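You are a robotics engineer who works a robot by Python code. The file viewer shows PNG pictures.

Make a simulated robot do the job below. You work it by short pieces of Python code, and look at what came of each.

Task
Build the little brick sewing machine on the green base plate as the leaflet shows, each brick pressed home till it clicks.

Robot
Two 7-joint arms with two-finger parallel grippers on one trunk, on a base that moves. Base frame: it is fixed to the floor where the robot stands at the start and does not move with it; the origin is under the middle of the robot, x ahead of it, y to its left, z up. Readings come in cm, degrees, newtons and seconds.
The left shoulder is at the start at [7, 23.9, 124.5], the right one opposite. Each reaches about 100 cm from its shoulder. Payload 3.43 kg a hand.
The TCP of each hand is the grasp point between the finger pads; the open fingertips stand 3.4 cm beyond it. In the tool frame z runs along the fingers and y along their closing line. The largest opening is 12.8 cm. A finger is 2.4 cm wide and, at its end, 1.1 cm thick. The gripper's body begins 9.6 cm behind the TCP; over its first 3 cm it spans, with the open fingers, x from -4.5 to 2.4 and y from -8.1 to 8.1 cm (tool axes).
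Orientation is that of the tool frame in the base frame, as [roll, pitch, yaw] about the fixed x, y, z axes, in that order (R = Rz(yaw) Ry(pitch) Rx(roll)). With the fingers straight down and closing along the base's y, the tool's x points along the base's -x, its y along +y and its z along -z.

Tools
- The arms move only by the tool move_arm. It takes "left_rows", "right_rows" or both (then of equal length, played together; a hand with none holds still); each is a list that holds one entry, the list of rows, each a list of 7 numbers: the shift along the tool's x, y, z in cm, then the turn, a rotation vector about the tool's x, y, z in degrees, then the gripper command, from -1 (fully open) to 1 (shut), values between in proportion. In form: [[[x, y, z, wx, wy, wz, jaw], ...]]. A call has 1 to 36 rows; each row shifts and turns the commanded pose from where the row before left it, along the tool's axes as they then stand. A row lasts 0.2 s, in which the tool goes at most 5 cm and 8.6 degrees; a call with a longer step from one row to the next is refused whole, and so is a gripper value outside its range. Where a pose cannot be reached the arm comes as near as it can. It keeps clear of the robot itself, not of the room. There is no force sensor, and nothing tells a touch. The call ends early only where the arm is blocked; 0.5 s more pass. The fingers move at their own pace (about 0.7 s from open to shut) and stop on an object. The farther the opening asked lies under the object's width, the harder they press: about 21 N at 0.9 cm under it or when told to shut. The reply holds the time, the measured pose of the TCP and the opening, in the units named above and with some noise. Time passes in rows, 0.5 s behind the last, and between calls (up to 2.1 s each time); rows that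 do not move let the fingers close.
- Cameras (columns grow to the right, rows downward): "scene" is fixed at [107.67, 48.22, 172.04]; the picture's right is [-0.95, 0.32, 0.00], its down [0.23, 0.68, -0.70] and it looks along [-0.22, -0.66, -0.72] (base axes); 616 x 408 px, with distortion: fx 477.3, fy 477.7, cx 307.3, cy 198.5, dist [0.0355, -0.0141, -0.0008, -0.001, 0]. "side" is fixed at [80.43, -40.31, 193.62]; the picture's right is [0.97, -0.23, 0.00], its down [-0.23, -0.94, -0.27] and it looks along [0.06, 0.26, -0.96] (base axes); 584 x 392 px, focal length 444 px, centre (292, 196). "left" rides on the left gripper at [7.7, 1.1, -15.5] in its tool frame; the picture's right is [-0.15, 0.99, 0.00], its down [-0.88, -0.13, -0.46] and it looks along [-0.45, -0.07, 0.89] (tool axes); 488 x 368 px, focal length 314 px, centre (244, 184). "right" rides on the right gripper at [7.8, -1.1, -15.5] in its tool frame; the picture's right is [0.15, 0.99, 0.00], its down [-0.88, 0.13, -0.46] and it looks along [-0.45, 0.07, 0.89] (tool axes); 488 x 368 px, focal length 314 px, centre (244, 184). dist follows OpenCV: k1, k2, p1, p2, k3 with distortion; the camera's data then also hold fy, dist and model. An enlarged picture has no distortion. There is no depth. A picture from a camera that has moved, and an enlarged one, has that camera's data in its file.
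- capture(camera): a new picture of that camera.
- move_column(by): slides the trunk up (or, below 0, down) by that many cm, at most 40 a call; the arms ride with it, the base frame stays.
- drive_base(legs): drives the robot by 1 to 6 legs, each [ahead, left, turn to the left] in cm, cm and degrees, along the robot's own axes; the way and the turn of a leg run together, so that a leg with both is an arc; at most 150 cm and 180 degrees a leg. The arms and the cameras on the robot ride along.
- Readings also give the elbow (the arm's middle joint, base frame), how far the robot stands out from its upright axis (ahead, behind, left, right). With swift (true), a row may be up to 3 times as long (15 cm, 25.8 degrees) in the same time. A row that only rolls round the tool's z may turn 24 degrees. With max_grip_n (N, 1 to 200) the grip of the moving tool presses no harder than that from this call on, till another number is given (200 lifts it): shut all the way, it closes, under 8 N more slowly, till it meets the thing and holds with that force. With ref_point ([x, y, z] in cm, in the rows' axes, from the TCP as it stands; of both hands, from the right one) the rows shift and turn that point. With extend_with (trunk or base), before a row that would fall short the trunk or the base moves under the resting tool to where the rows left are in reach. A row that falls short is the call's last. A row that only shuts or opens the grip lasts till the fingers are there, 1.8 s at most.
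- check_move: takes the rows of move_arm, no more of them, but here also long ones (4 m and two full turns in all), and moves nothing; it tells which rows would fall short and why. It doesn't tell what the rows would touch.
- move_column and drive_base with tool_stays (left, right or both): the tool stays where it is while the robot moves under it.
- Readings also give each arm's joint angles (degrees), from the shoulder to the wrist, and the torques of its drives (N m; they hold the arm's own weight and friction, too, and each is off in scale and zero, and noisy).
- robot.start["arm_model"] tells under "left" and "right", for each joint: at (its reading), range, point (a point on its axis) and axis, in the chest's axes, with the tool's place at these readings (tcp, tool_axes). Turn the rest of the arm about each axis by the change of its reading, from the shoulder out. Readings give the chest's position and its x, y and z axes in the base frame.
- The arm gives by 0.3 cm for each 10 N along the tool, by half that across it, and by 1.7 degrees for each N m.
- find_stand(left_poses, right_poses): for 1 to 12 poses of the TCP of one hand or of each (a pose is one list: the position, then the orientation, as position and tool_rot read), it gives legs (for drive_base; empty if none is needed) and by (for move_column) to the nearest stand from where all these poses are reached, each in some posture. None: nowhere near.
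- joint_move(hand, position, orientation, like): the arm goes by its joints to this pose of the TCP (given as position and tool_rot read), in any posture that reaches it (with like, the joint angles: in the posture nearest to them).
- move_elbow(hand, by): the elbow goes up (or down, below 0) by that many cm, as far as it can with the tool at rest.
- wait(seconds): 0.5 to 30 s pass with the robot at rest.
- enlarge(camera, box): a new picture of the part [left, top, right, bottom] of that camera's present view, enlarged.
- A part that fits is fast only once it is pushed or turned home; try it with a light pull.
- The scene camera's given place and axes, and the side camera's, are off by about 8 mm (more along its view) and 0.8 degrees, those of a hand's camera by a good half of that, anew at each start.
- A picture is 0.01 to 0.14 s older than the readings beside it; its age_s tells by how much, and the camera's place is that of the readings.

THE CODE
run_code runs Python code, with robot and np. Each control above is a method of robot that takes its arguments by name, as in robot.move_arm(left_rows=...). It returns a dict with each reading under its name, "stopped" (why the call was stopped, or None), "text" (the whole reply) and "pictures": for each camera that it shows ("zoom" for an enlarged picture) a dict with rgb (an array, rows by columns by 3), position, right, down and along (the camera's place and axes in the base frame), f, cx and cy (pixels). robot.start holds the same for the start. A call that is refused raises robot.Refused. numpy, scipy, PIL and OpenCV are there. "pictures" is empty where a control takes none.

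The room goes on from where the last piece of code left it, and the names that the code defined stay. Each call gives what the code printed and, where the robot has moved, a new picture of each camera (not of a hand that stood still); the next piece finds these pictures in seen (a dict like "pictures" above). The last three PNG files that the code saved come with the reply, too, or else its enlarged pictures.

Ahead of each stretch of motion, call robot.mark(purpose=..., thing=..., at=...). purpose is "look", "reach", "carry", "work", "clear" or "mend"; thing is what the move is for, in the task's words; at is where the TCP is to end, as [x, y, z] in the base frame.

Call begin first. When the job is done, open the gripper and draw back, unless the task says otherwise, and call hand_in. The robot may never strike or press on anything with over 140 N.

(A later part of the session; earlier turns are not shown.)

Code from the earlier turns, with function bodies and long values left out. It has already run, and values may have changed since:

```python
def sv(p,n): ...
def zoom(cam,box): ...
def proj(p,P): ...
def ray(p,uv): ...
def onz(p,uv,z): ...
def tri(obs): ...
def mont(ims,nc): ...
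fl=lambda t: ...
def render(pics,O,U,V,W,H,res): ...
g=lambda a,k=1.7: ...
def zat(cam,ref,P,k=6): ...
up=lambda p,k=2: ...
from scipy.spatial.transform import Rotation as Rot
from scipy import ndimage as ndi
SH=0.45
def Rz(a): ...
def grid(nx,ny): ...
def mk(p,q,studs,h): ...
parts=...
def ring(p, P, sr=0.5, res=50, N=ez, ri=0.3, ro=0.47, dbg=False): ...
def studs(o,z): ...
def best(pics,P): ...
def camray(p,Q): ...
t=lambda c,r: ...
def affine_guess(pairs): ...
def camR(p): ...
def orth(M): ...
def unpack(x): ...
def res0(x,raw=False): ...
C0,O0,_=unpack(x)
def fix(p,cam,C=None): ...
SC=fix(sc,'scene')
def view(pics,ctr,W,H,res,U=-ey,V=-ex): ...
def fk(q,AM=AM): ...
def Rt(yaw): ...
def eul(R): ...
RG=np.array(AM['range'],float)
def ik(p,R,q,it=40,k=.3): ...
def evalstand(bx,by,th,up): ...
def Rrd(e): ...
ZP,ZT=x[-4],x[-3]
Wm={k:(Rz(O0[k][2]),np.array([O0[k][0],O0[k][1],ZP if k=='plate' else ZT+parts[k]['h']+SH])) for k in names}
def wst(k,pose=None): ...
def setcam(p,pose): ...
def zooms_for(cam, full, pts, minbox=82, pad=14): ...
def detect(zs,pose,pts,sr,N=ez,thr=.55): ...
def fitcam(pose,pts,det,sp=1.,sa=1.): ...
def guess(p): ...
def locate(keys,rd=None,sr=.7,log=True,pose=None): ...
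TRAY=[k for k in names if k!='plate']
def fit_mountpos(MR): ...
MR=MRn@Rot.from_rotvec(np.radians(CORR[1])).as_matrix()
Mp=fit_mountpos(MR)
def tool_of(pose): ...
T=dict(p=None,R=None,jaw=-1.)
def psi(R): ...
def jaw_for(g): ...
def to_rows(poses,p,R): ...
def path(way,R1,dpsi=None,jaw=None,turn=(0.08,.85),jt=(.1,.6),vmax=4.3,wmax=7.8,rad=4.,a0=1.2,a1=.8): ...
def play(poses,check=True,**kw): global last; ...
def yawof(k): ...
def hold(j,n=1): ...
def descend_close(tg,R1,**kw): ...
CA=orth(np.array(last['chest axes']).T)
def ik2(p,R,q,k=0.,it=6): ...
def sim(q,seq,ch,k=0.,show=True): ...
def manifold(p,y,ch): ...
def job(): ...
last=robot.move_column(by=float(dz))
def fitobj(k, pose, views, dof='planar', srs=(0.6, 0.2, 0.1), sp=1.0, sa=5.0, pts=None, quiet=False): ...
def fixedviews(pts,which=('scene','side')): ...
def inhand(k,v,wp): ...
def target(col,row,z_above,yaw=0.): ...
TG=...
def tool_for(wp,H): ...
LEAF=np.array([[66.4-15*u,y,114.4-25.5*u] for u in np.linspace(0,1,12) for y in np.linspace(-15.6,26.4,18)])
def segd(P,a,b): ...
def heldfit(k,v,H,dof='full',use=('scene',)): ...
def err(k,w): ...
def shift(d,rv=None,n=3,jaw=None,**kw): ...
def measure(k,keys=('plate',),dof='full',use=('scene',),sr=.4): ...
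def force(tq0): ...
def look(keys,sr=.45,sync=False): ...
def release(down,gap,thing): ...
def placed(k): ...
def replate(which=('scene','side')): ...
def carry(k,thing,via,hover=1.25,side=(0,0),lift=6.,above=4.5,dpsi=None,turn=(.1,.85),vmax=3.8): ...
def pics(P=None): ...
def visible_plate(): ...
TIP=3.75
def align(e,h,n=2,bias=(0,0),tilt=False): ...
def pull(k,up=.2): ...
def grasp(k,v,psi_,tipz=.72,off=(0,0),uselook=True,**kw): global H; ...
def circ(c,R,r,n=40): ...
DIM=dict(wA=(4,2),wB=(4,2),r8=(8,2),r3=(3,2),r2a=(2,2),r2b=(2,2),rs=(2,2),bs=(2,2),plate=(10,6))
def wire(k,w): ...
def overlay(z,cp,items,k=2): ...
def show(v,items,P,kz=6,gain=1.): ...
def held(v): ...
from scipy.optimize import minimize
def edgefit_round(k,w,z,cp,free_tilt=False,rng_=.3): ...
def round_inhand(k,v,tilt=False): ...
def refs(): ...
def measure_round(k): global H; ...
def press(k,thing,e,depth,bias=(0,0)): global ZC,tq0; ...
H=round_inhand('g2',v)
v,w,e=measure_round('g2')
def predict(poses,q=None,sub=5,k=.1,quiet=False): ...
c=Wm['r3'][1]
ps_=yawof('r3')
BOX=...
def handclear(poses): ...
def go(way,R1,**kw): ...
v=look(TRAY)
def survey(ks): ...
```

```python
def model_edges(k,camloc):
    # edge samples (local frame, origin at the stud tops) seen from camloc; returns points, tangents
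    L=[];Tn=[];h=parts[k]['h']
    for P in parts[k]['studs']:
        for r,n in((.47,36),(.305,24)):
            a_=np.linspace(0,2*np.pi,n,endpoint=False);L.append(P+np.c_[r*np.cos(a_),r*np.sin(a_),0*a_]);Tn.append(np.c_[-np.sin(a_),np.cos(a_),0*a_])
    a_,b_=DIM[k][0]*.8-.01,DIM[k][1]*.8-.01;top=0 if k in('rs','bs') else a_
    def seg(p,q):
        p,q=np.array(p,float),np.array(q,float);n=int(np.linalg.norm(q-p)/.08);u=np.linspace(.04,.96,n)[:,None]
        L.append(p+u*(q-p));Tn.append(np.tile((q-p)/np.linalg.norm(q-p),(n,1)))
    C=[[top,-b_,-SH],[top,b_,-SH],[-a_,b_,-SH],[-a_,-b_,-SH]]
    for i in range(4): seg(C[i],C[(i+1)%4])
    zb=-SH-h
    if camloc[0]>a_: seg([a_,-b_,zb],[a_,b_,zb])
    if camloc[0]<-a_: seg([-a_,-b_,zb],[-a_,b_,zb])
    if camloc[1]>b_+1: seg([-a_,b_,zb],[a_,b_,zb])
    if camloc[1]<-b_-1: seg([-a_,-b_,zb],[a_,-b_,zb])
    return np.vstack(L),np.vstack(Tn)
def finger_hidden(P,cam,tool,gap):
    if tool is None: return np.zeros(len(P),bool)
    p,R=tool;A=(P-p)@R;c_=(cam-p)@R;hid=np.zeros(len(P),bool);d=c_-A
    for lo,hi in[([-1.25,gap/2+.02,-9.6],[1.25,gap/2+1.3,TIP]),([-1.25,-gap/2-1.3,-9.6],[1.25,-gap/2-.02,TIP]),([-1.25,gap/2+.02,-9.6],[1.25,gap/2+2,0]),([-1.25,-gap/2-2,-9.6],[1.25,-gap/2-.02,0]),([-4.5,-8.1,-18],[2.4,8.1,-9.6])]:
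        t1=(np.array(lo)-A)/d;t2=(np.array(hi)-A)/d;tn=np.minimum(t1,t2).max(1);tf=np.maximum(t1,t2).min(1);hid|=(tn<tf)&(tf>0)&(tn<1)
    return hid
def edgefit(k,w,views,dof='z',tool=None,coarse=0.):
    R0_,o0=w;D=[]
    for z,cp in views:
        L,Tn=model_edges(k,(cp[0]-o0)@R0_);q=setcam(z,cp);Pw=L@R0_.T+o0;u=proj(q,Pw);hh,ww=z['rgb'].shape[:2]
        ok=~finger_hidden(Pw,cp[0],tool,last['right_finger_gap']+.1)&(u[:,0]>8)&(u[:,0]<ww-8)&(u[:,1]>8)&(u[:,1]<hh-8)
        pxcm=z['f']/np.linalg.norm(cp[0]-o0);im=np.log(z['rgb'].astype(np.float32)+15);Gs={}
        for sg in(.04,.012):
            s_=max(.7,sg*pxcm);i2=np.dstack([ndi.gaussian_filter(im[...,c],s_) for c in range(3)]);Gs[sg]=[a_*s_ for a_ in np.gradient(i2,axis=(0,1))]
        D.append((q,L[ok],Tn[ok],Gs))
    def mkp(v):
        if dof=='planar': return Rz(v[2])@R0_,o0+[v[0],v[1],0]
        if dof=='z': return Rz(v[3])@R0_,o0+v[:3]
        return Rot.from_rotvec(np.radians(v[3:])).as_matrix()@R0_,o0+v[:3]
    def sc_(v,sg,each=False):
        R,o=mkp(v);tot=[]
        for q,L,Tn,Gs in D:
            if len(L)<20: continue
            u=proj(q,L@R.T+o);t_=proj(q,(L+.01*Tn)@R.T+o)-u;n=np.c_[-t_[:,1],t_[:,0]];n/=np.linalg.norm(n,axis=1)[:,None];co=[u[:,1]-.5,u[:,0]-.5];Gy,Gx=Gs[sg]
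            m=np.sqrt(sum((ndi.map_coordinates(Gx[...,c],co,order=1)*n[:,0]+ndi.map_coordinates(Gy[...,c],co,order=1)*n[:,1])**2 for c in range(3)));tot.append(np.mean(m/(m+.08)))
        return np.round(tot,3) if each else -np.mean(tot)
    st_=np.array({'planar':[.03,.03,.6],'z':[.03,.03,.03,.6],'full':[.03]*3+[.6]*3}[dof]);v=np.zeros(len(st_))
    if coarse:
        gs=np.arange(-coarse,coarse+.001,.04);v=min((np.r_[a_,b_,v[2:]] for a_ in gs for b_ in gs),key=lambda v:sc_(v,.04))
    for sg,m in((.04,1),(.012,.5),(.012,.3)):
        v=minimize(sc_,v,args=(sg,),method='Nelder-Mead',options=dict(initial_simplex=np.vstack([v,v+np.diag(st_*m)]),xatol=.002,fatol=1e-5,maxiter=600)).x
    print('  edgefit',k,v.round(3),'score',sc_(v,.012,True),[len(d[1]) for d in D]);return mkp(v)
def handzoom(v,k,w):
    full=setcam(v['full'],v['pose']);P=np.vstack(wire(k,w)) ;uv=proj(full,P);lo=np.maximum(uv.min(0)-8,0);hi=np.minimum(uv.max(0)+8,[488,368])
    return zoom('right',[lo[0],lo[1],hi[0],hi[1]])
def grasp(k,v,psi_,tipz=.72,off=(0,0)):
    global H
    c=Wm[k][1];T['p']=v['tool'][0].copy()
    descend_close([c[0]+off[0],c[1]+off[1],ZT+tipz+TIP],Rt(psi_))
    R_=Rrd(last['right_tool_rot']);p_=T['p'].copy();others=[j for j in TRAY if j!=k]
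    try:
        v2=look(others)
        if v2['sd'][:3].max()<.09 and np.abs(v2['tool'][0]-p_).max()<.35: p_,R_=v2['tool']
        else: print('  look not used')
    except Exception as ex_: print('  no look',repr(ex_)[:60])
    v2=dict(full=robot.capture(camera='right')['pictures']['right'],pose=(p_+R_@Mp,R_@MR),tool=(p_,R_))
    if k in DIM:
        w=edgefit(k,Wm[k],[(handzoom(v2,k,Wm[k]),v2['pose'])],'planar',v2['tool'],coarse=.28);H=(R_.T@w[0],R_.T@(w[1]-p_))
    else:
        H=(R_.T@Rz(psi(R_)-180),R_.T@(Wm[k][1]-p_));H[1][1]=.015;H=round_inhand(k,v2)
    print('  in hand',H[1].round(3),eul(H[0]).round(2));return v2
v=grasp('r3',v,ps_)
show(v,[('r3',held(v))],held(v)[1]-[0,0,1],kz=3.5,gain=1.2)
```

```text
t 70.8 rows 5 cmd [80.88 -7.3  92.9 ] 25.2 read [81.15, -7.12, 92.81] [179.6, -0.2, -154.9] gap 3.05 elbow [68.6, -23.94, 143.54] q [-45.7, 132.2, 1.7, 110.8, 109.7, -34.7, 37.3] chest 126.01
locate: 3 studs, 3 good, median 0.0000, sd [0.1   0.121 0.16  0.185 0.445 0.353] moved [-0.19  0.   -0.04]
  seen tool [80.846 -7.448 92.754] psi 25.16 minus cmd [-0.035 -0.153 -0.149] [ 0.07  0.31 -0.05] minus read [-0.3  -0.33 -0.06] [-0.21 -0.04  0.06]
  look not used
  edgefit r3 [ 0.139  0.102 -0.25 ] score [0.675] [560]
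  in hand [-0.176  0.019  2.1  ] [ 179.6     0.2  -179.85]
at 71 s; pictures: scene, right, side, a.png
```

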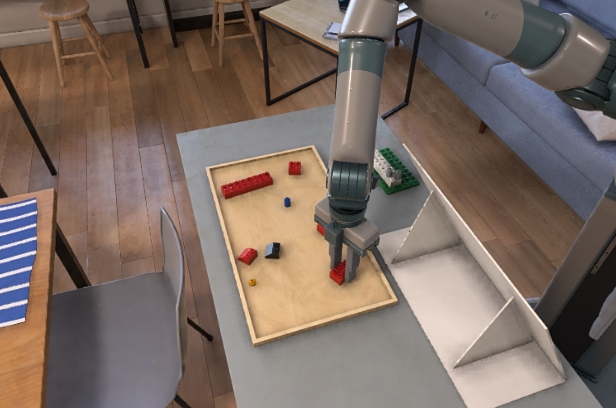

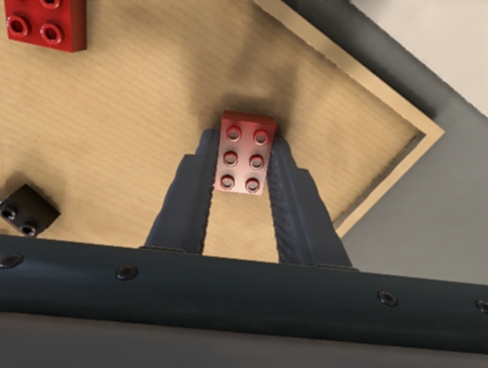

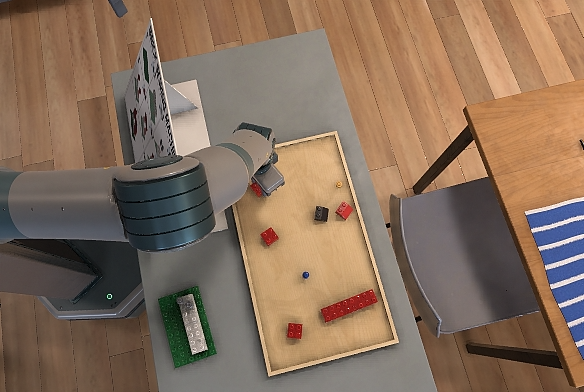

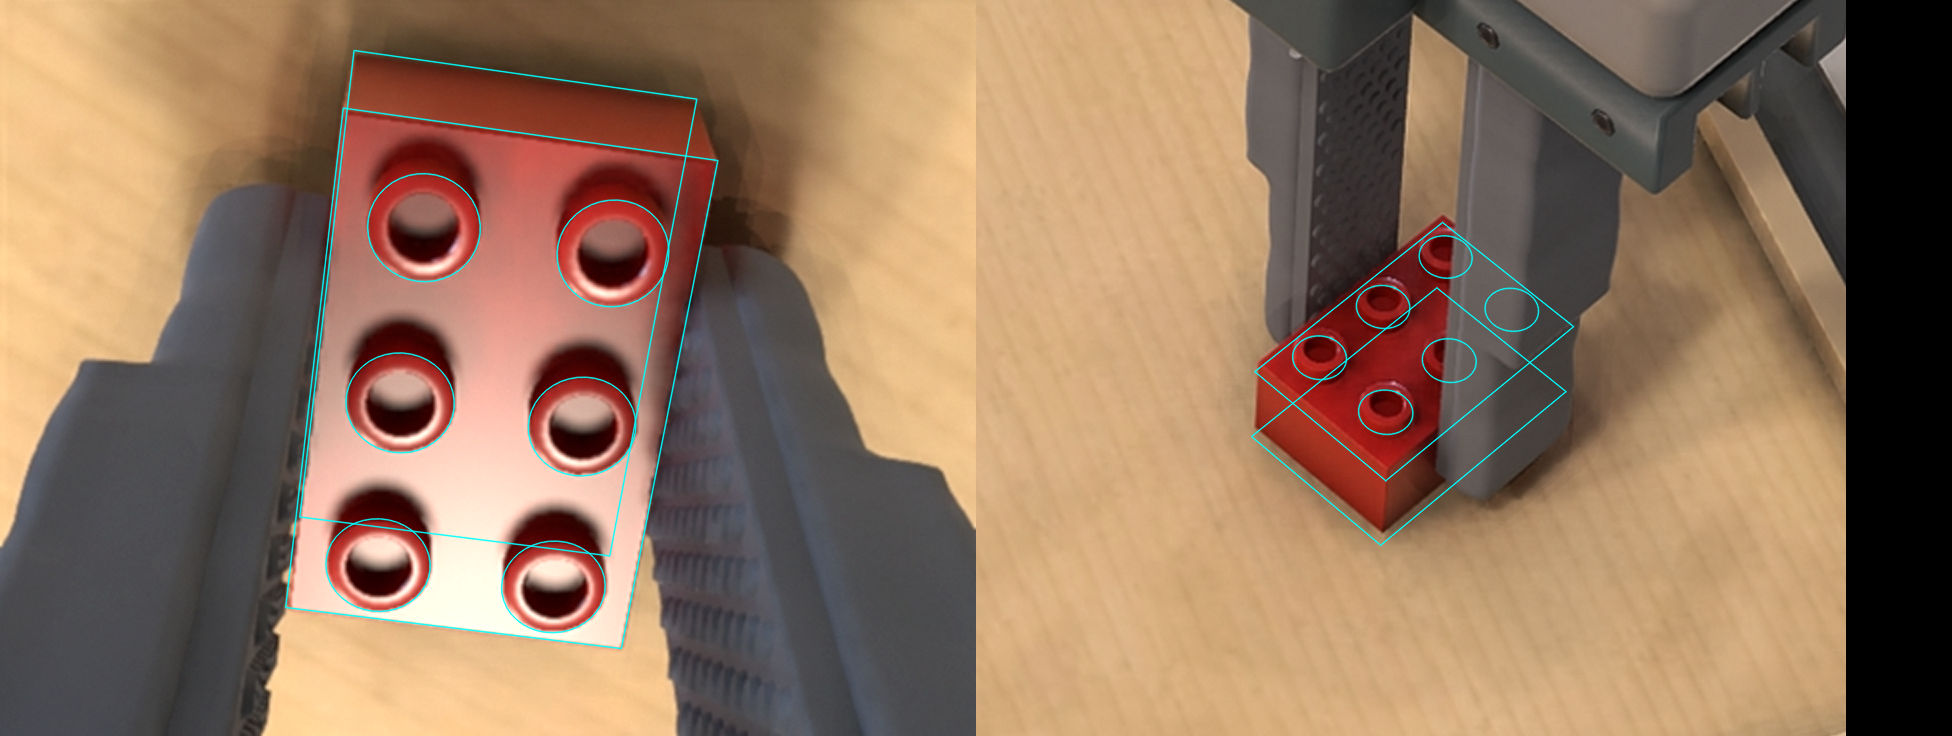

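```python
def setyaw(k,want,step):
    best_=min(range(0,360,step),key=lambda y:abs((psi(tool_for(target(*TG[k][:3],y),H)[1])-want+180)%360-180));TG[k]=(*TG[k][:3],best_);print(k,TG[k])
def measure(k,dof='z'):
    global H
    v=look(refs());w0=held(v);hz=(handzoom(v,k,w0),v['pose'])
    w1=edgefit(k,w0,[hz],'planar',v['tool'],coarse=.12)
    sz=(zat('scene',SC,w1[1]-[0,0,1],6 if k!='r8' else 5),C0['scene'])
    w=edgefit(k,w1,[hz,sz],dof,v['tool']);e=err(k,w);p,R=v['tool'];H=(R.T@w[0],R.T@(w[1]-p))
    print('  ERR hand only',*err(k,w1),'| both',*e,'| in hand',H[1].round(3));return v,w,e
setyaw('r3',95,180)
carry('r3','red 2x3 brick',[[83,-33,101]],hover=1.0,lift=7,above=4.5)
v,w,e=measure('r3')
show(v,[('r3',w),('wB',Wm['wB'])],w[1]-[0,0,1.5],kz=3,gain=1.2)
```

```text
r3 (7, 1.5, 3.84, 180)
predict: rows 19 err 0.0 max step 13 clear arm/hand [9.5 1.9] q end [ 26. 130. -86. 128.  96. -30. -65.] elbow [ 43. -45. 148.] margin [ 21.  14.  61.  16.  51.  60. 100.]
  hand clearance 4.8
t 75.1 rows 19 cmd [ 58.87 -39.58  95.67] 95.1 read [58.98, -39.18, 95.57] [179.9, 0.2, -85.2] gap 3.05 elbow [42.19, -44.69, 148.6] q [25.7, 130.2, -85.6, 128.3, 96.3, -29.0, -65.5] chest 125.89
locate: 26 studs, 25 good, median 0.0060, sd [0.027 0.014 0.012 0.037 0.063 0.023] moved [-0.02 -0.2   0.07]
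  seen tool [ 58.819 -39.684  95.636] psi 94.84 minus cmd [-0.052 -0.103 -0.032] [ 0.11  0.18 -0.26] minus read [-0.16 -0.5   0.07] [-0.08  0.06  0.04]
  edgefit r3 [-0.013  0.007  0.172] score [0.632] [562]
  edgefit r3 [ 0.021 -0.068  0.124  0.022] score [0.591 0.698] [561, 431]
  ERR hand only [ 0.078 -0.064  0.969] [ 0.23  0.33 -0.09] | both [ 0.148 -0.048  1.094] [ 0.23  0.33 -0.07] | in hand [-0.115  0.016  1.975]
at 75 s; pictures: scene, right, side, a.png
```

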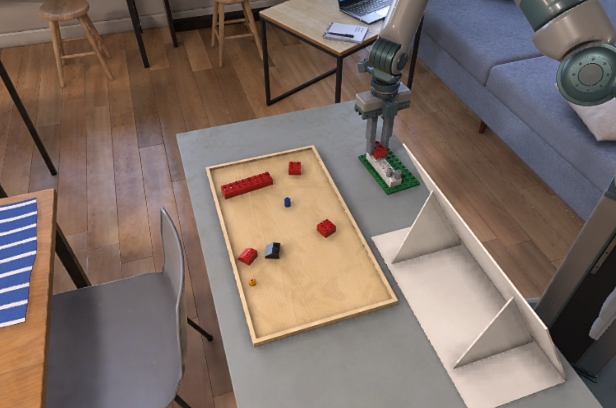

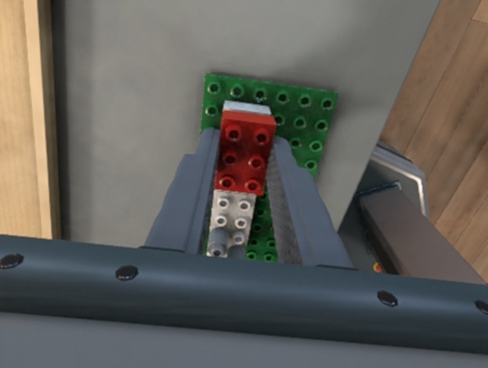

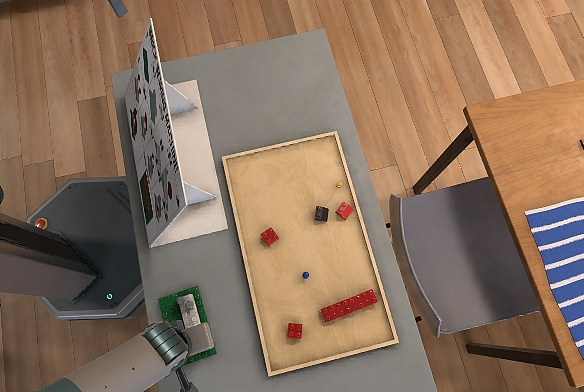

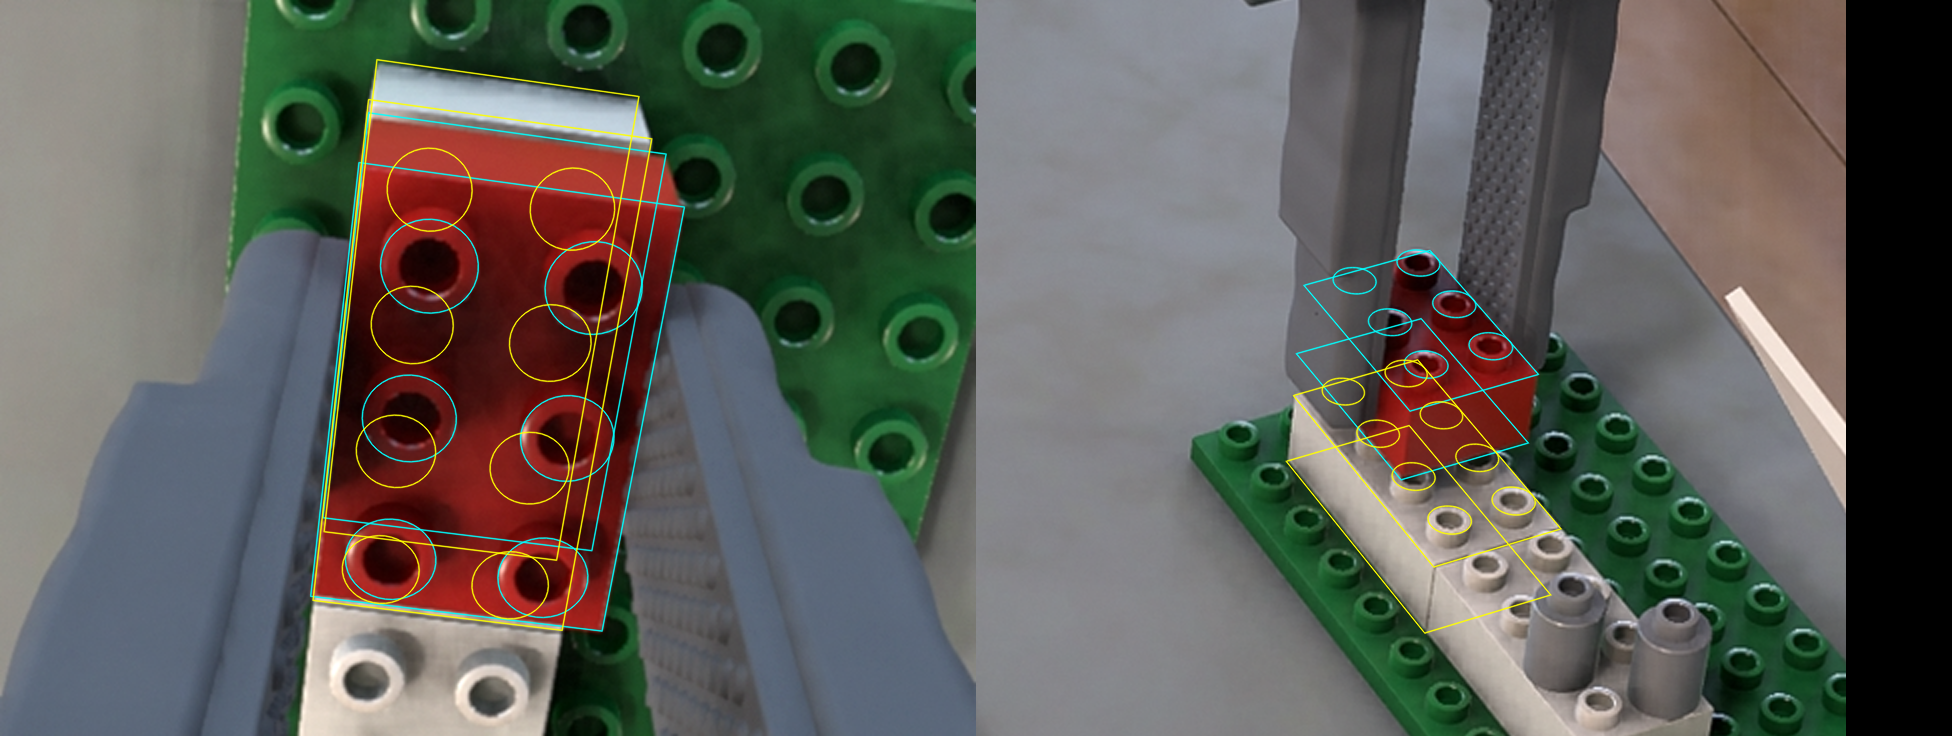

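```python
press('r3','red 2x3 brick',e,1.0,bias=(.015,0))
v,w,e=measure('r3')
show(v,[('r3',target(*TG['r3']))],w[1]-[0,0,1.5],kz=3,gain=1.2)
```

```text
t 76.8 rows 7 cmd [ 58.91 -39.44  93.57] 95.2 read [59.01, -39.13, 94.9] [-179.9, -0.2, -85.3] gap 3.09 elbow [43.52, -44.77, 148.0] q [24.8, 128.6, -85.6, 127.6, 94.0, -28.3, -63.2] chest 125.82
  force [  0.8   3.2 -34.9]
locate: 23 studs, 23 good, median 0.0050, sd [0.03  0.016 0.014 0.045 0.075 0.025] moved [ 0.09 -0.08 -0.05]
  seen tool [ 58.934 -39.522  94.838] psi 94.77 minus cmd [ 0.028 -0.077  1.264] [-0.29  0.02 -0.38] minus read [-0.08 -0.39 -0.06] [-0.1   0.13  0.07]
  edgefit r3 [-0.004  0.062  0.045] score [0.636] [595]
  edgefit r3 [ 0.017 -0.068  0.119 -0.073] score [0.618 0.694] [595, 462]
  ERR hand only [-0.051  0.087  0.294] [ 0.36 -0.09 -0.09] | both [0.018 0.098 0.412] [ 0.36 -0.09 -0.16] | in hand [-0.107  0.004  1.857]
at 77 s; pictures: scene, right, side, a.png
```

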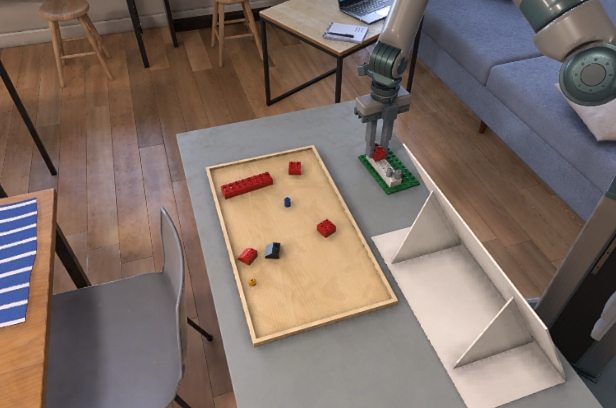

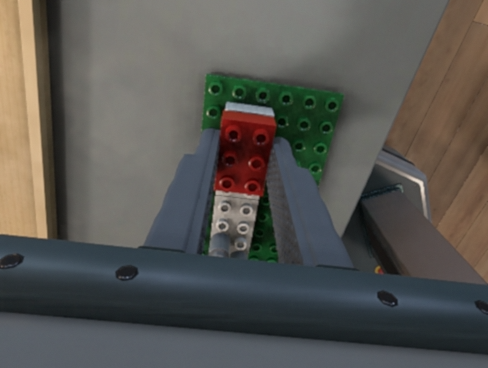

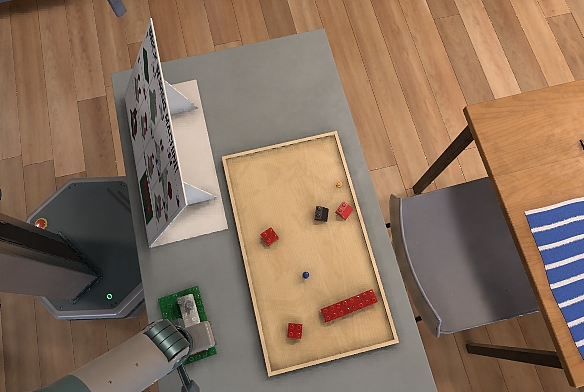

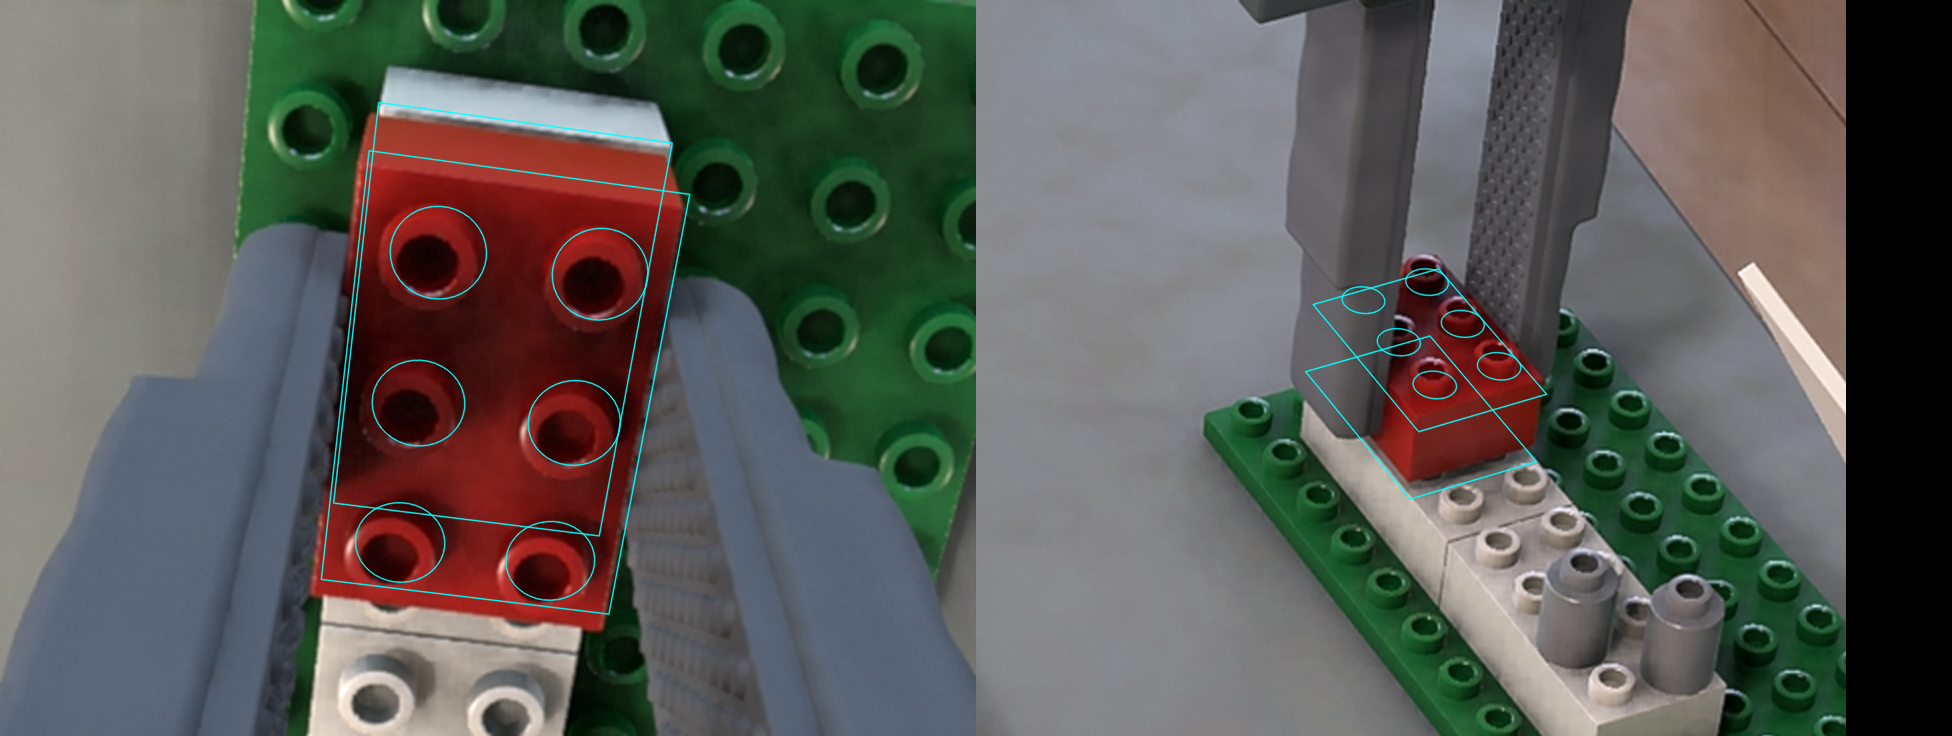

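```python
tp,_=tool_for(target(*TG['r3']),H)
robot.mark(purpose='mend',thing='red 2x3 brick',at=[*map(float,tp+[0,0,.55])])
Rp=Wm['plate'][0];p0=T['p'].copy();zt_=v['tool'][0][2]+.13;d=Rp@[0,-.06,0]
play([(np.array([p0[0],p0[1],(p0[2]+zt_)/2]),T['R'],1.),(np.array([p0[0],p0[1],zt_]),T['R'],1.),(np.array([p0[0]+d[0],p0[1]+d[1],zt_]),T['R'],1.)])
replate()
v,w,e=measure('r3')
show(v,[('r3',w),('wB',Wm['wB'])],w[1]-[0,0,1.5],kz=3,gain=1.2)
```

```text
t 77.7 rows 3 cmd [ 58.85 -39.45  94.97] 95.2 read [59.1, -39.21, 94.95] [179.9, 0.3, -85.2] gap 3.07 elbow [43.08, -44.77, 147.99] q [25.1, 129.2, -85.6, 128.0, 94.8, -28.4, -63.9] chest 125.69
  fit plate [30, 20] res [0.009 0.015 0.023] change [0.003 0.001 0.002] sd [0.001 0.001 0.009]
locate: 22 studs, 22 good, median 0.0049, sd [0.03  0.017 0.014 0.045 0.073 0.024] moved [ 0.04 -0.02 -0.03]
  seen tool [ 59.015 -39.548  94.9  ] psi 94.82 minus cmd [ 0.168 -0.099 -0.068] [ 0.13  0.12 -0.33] minus read [-0.08 -0.34 -0.05] [-0.16 -0.01  0.02]
  edgefit r3 [-0.008  0.024  0.02 ] score [0.605] [595]
  edgefit r3 [ 0.005 -0.022 -0.     0.07 ] score [0.606 0.685] [595, 458]
  ERR hand only [0.014 0.165 0.475] [ 0.29  0.34 -0.09] | both [0.036 0.169 0.475] [ 0.29  0.35 -0.02] | in hand [-0.11   0.006  1.857]
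at 78 s; pictures: scene, side, a.png
```

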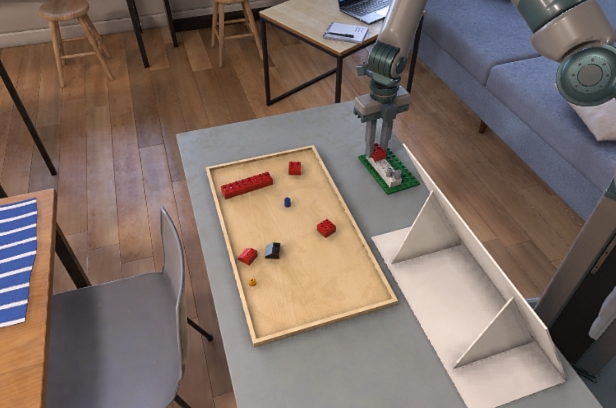

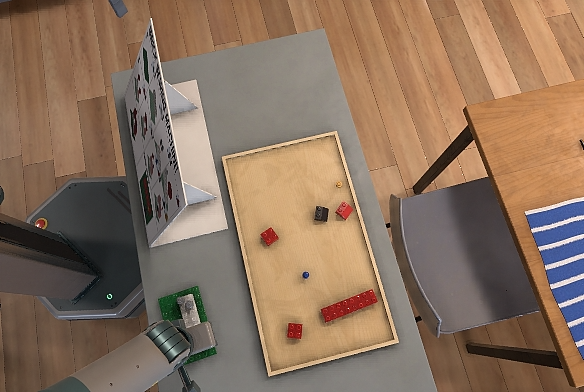

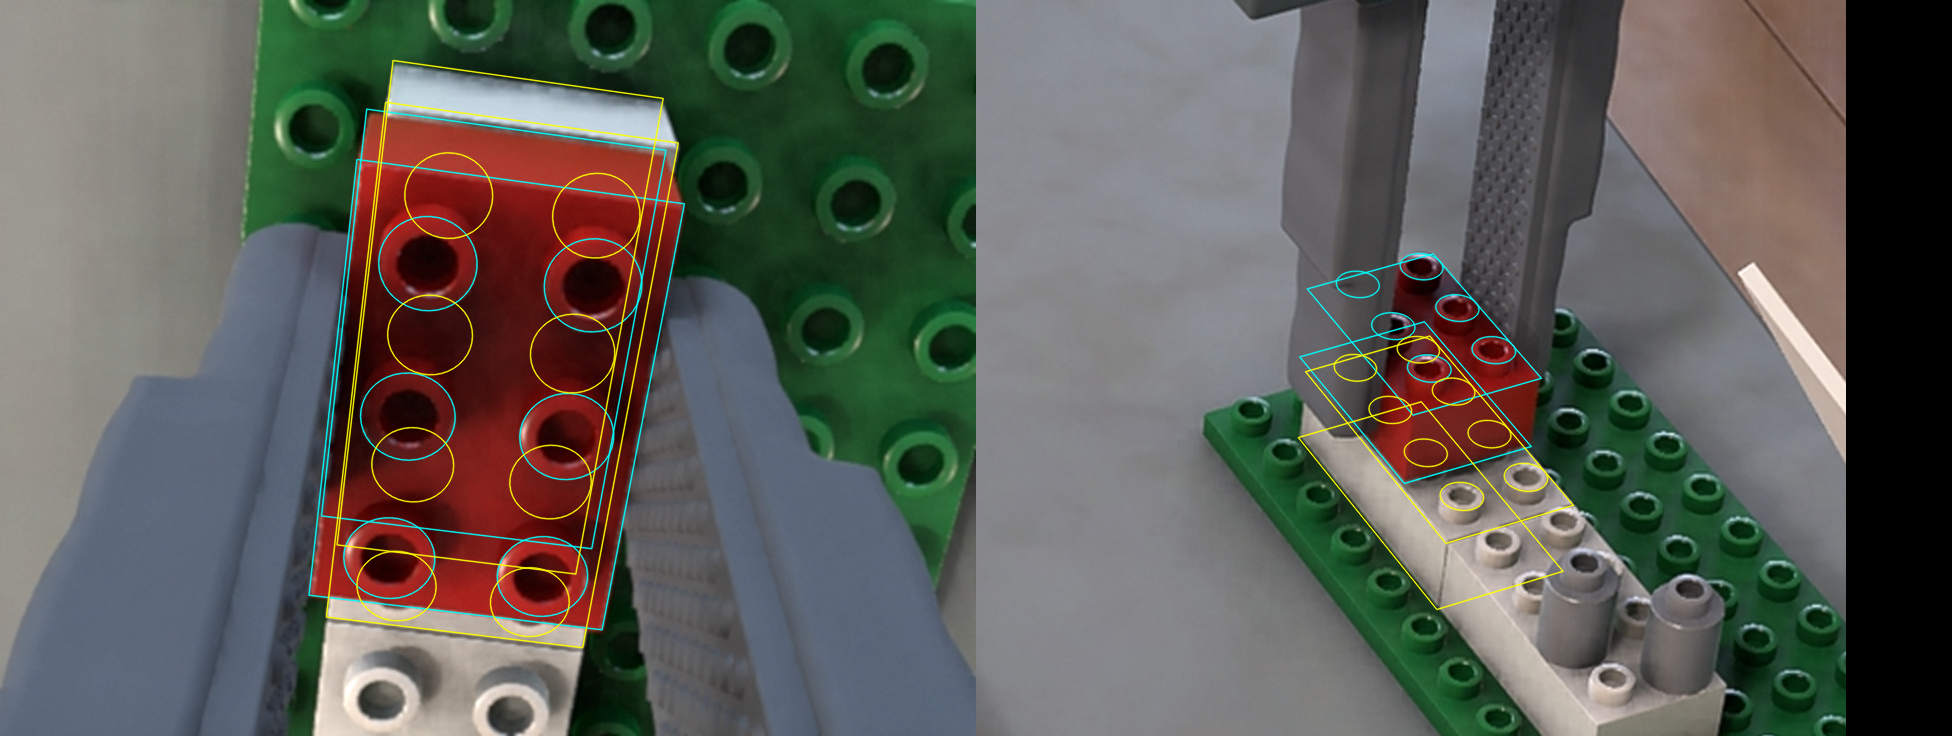

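```python
play(shift(Rp@[-.02,-.16,.02],n=1))
v,w,e=measure('r3')
show(v,[('r3',w),('wB',Wm['wB'])],w[1]-[0,0,1.5],kz=3,gain=1.2)
```

```text
t 78.5 rows 1 cmd [ 58.69 -39.44  94.99] 95.2 read [58.81, -39.14, 94.95] [179.9, 0.3, -85.2] gap 3.07 elbow [43.08, -44.84, 148.1] q [25.0, 129.3, -85.9, 128.4, 94.4, -28.1, -63.6] chest 125.72
locate: 24 studs, 24 good, median 0.0055, sd [0.029 0.016 0.013 0.043 0.072 0.025] moved [ 0.04 -0.04  0.01]
  seen tool [ 58.739 -39.506  94.94 ] psi 94.82 minus cmd [ 0.054 -0.063 -0.047] [ 0.13  0.09 -0.33] minus read [-0.07 -0.37 -0.01] [-0.16 -0.03  0.02]
  edgefit r3 [0.    0.016 0.11 ] score [0.603] [595]
  edgefit r3 [ 0.006 -0.02   0.014 -0.221] score [0.593 0.692] [595, 457]
  ERR hand only [-0.046 -0.1    0.515] [0.32 0.34 0.09] | both [-0.025 -0.095  0.53 ] [ 0.32  0.34 -0.13] | in hand [-0.105 -0.001  1.843]
at 78 s; pictures: scene, side, a.png
```

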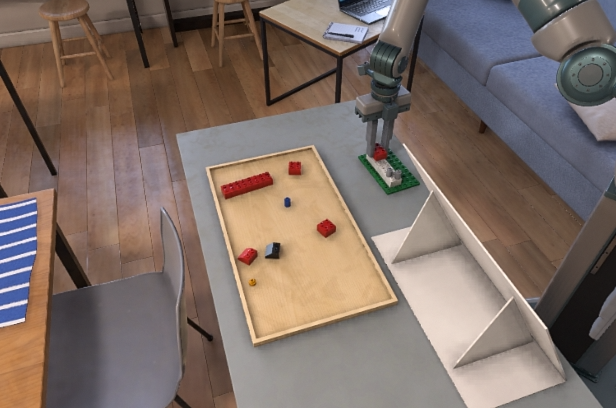

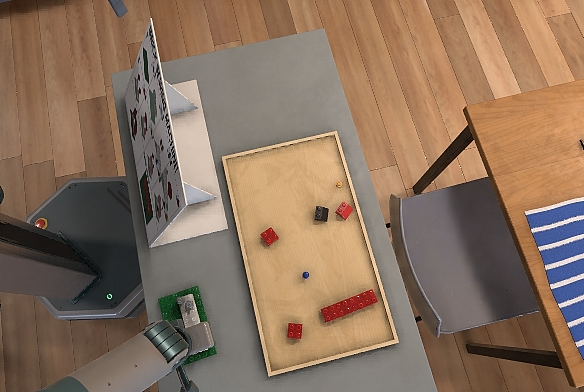

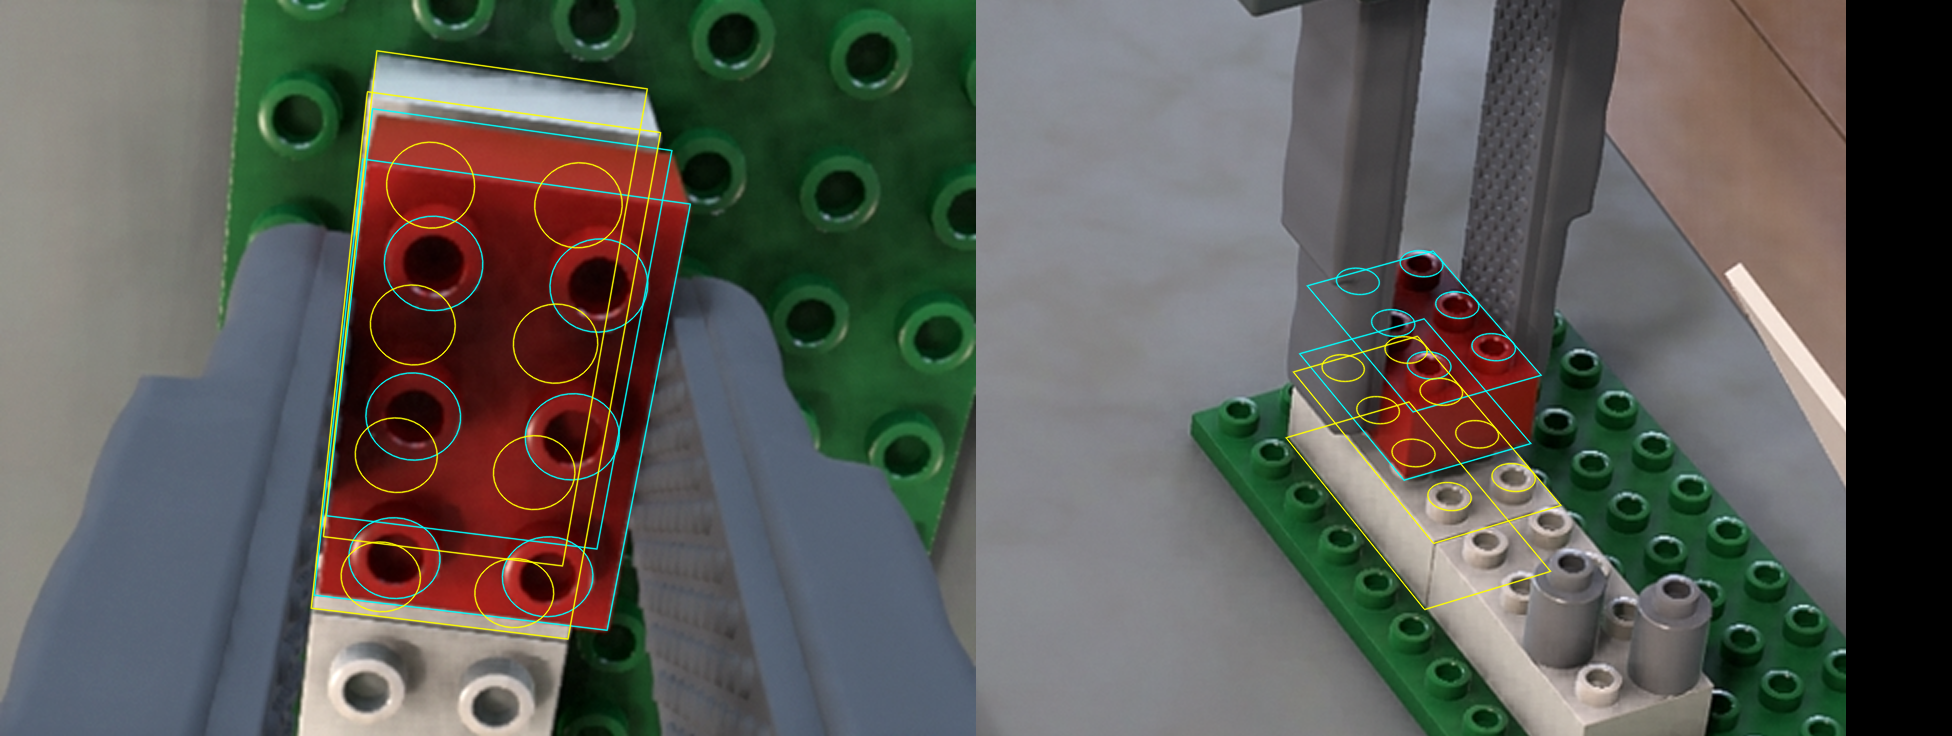

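```python
tq0=np.array(last['right_joint torques']);ZC=T['p'][2]-e[0][2]
p0=T['p'].copy();d=Rp@[.025,.10,0]
play([(p0+d*.5,T['R'],1.),(p0+d,T['R'],1.),(p0+d+[0,0,-.12],T['R'],1.),(p0+d+[0,0,-.3],T['R'],1.)])
print(force(tq0))
v,w,e=measure('r3')
show(v,[('r3',w),('wB',Wm['wB'])],w[1]-[0,0,1.5],kz=3,gain=1.2)
```

```text
t 79.6 rows 4 cmd [ 58.79 -39.46  94.69] 95.2 read [58.98, -39.14, 94.84] [-179.9, -0.1, -85.1] gap 3.07 elbow [43.47, -44.7, 148.34] q [24.7, 129.0, -85.6, 128.2, 93.6, -28.1, -62.7] chest 125.86
[-1.8  2.8 -5.4]
locate: 23 studs, 22 good, median 0.0053, sd [0.029 0.017 0.014 0.047 0.073 0.025] moved [ 0.08 -0.05  0.01]
  seen tool [ 58.932 -39.482  94.843] psi 94.82 minus cmd [ 0.144 -0.023  0.155] [-0.15 -0.05 -0.33] minus read [-0.05 -0.34  0.  ] [-0.06  0.06 -0.08]
  edgefit r3 [-0.007  0.012  0.23 ] score [0.595] [595]
  edgefit r3 [ 0.001 -0.008 -0.008 -0.165] score [0.596 0.693] [595, 456]
  ERR hand only [-0.035  0.096  0.432] [0.43 0.05 0.09] | both [-0.027  0.096  0.424] [ 0.43  0.05 -0.07] | in hand [-0.11   0.005  1.851]
at 80 s; pictures: scene, side, a.png
```

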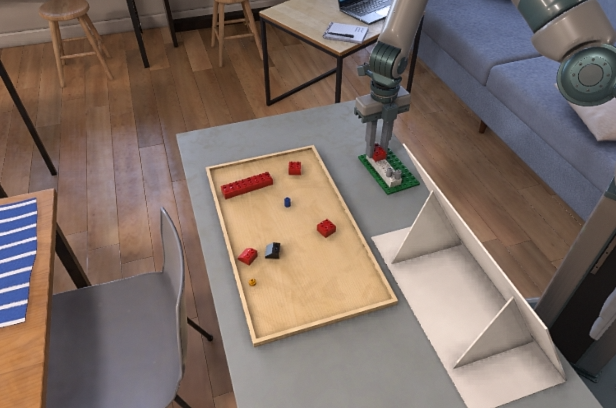

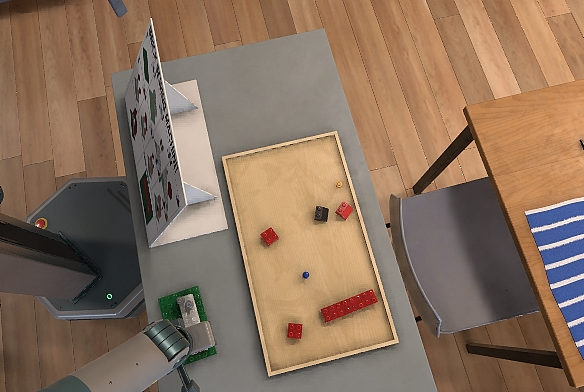

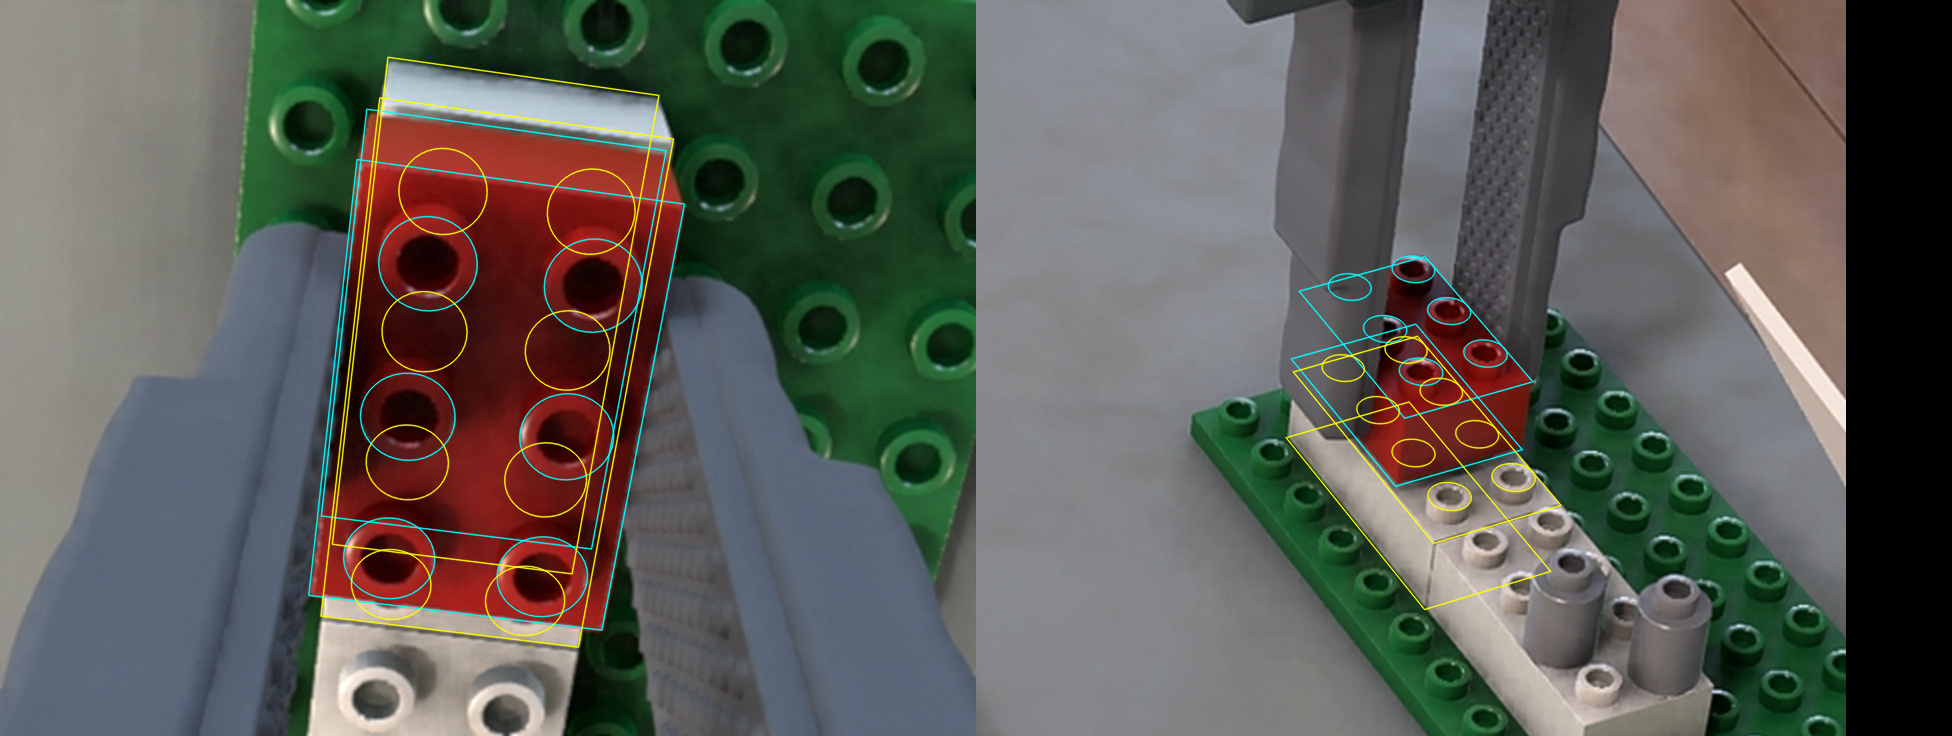

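```python
play(shift(Rp@[.01,-.11,0],n=3))
print(force(tq0));replate()
v,w,e=measure('r3')
show(v,[('r3',w),('wB',Wm['wB'])],w[1]-[0,0,1.5],kz=3,gain=1.2)
```

```text
t 80.3 rows 3 cmd [ 58.68 -39.48  94.69] 95.2 read [58.98, -39.15, 94.84] [-179.9, 0.0, -85.1] gap 3.07 elbow [43.06, -45.08, 148.05] q [24.8, 129.0, -85.7, 128.2, 94.0, -28.1, -63.2] chest 125.84
[-2.8 -0.1 -4.5]
  fit plate [30, 21] res [0.008 0.015 0.026] change [-0.001  0.    -0.001] sd [0.001 0.001 0.009]
locate: 23 studs, 22 good, median 0.0055, sd [0.03  0.018 0.014 0.05  0.074 0.025] moved [ 0.09 -0.04  0.01]
  seen tool [ 58.93  -39.489  94.847] psi 94.87 minus cmd [ 0.252 -0.01   0.159] [-0.06 -0.03 -0.28] minus read [-0.05 -0.34  0.01] [-0.07  0.07 -0.03]
  edgefit r3 [-0.001  0.012  0.172] score [0.604] [595]
  edgefit r3 [ 0.    -0.008 -0.005 -0.16 ] score [0.604 0.693] [595, 456]
  ERR hand only [-0.036  0.095  0.427] [0.42 0.14 0.15] | both [-0.028  0.094  0.422] [ 0.42  0.13 -0.01] | in hand [-0.114  0.005  1.857]
at 80 s; pictures: scene, side, a.png
```

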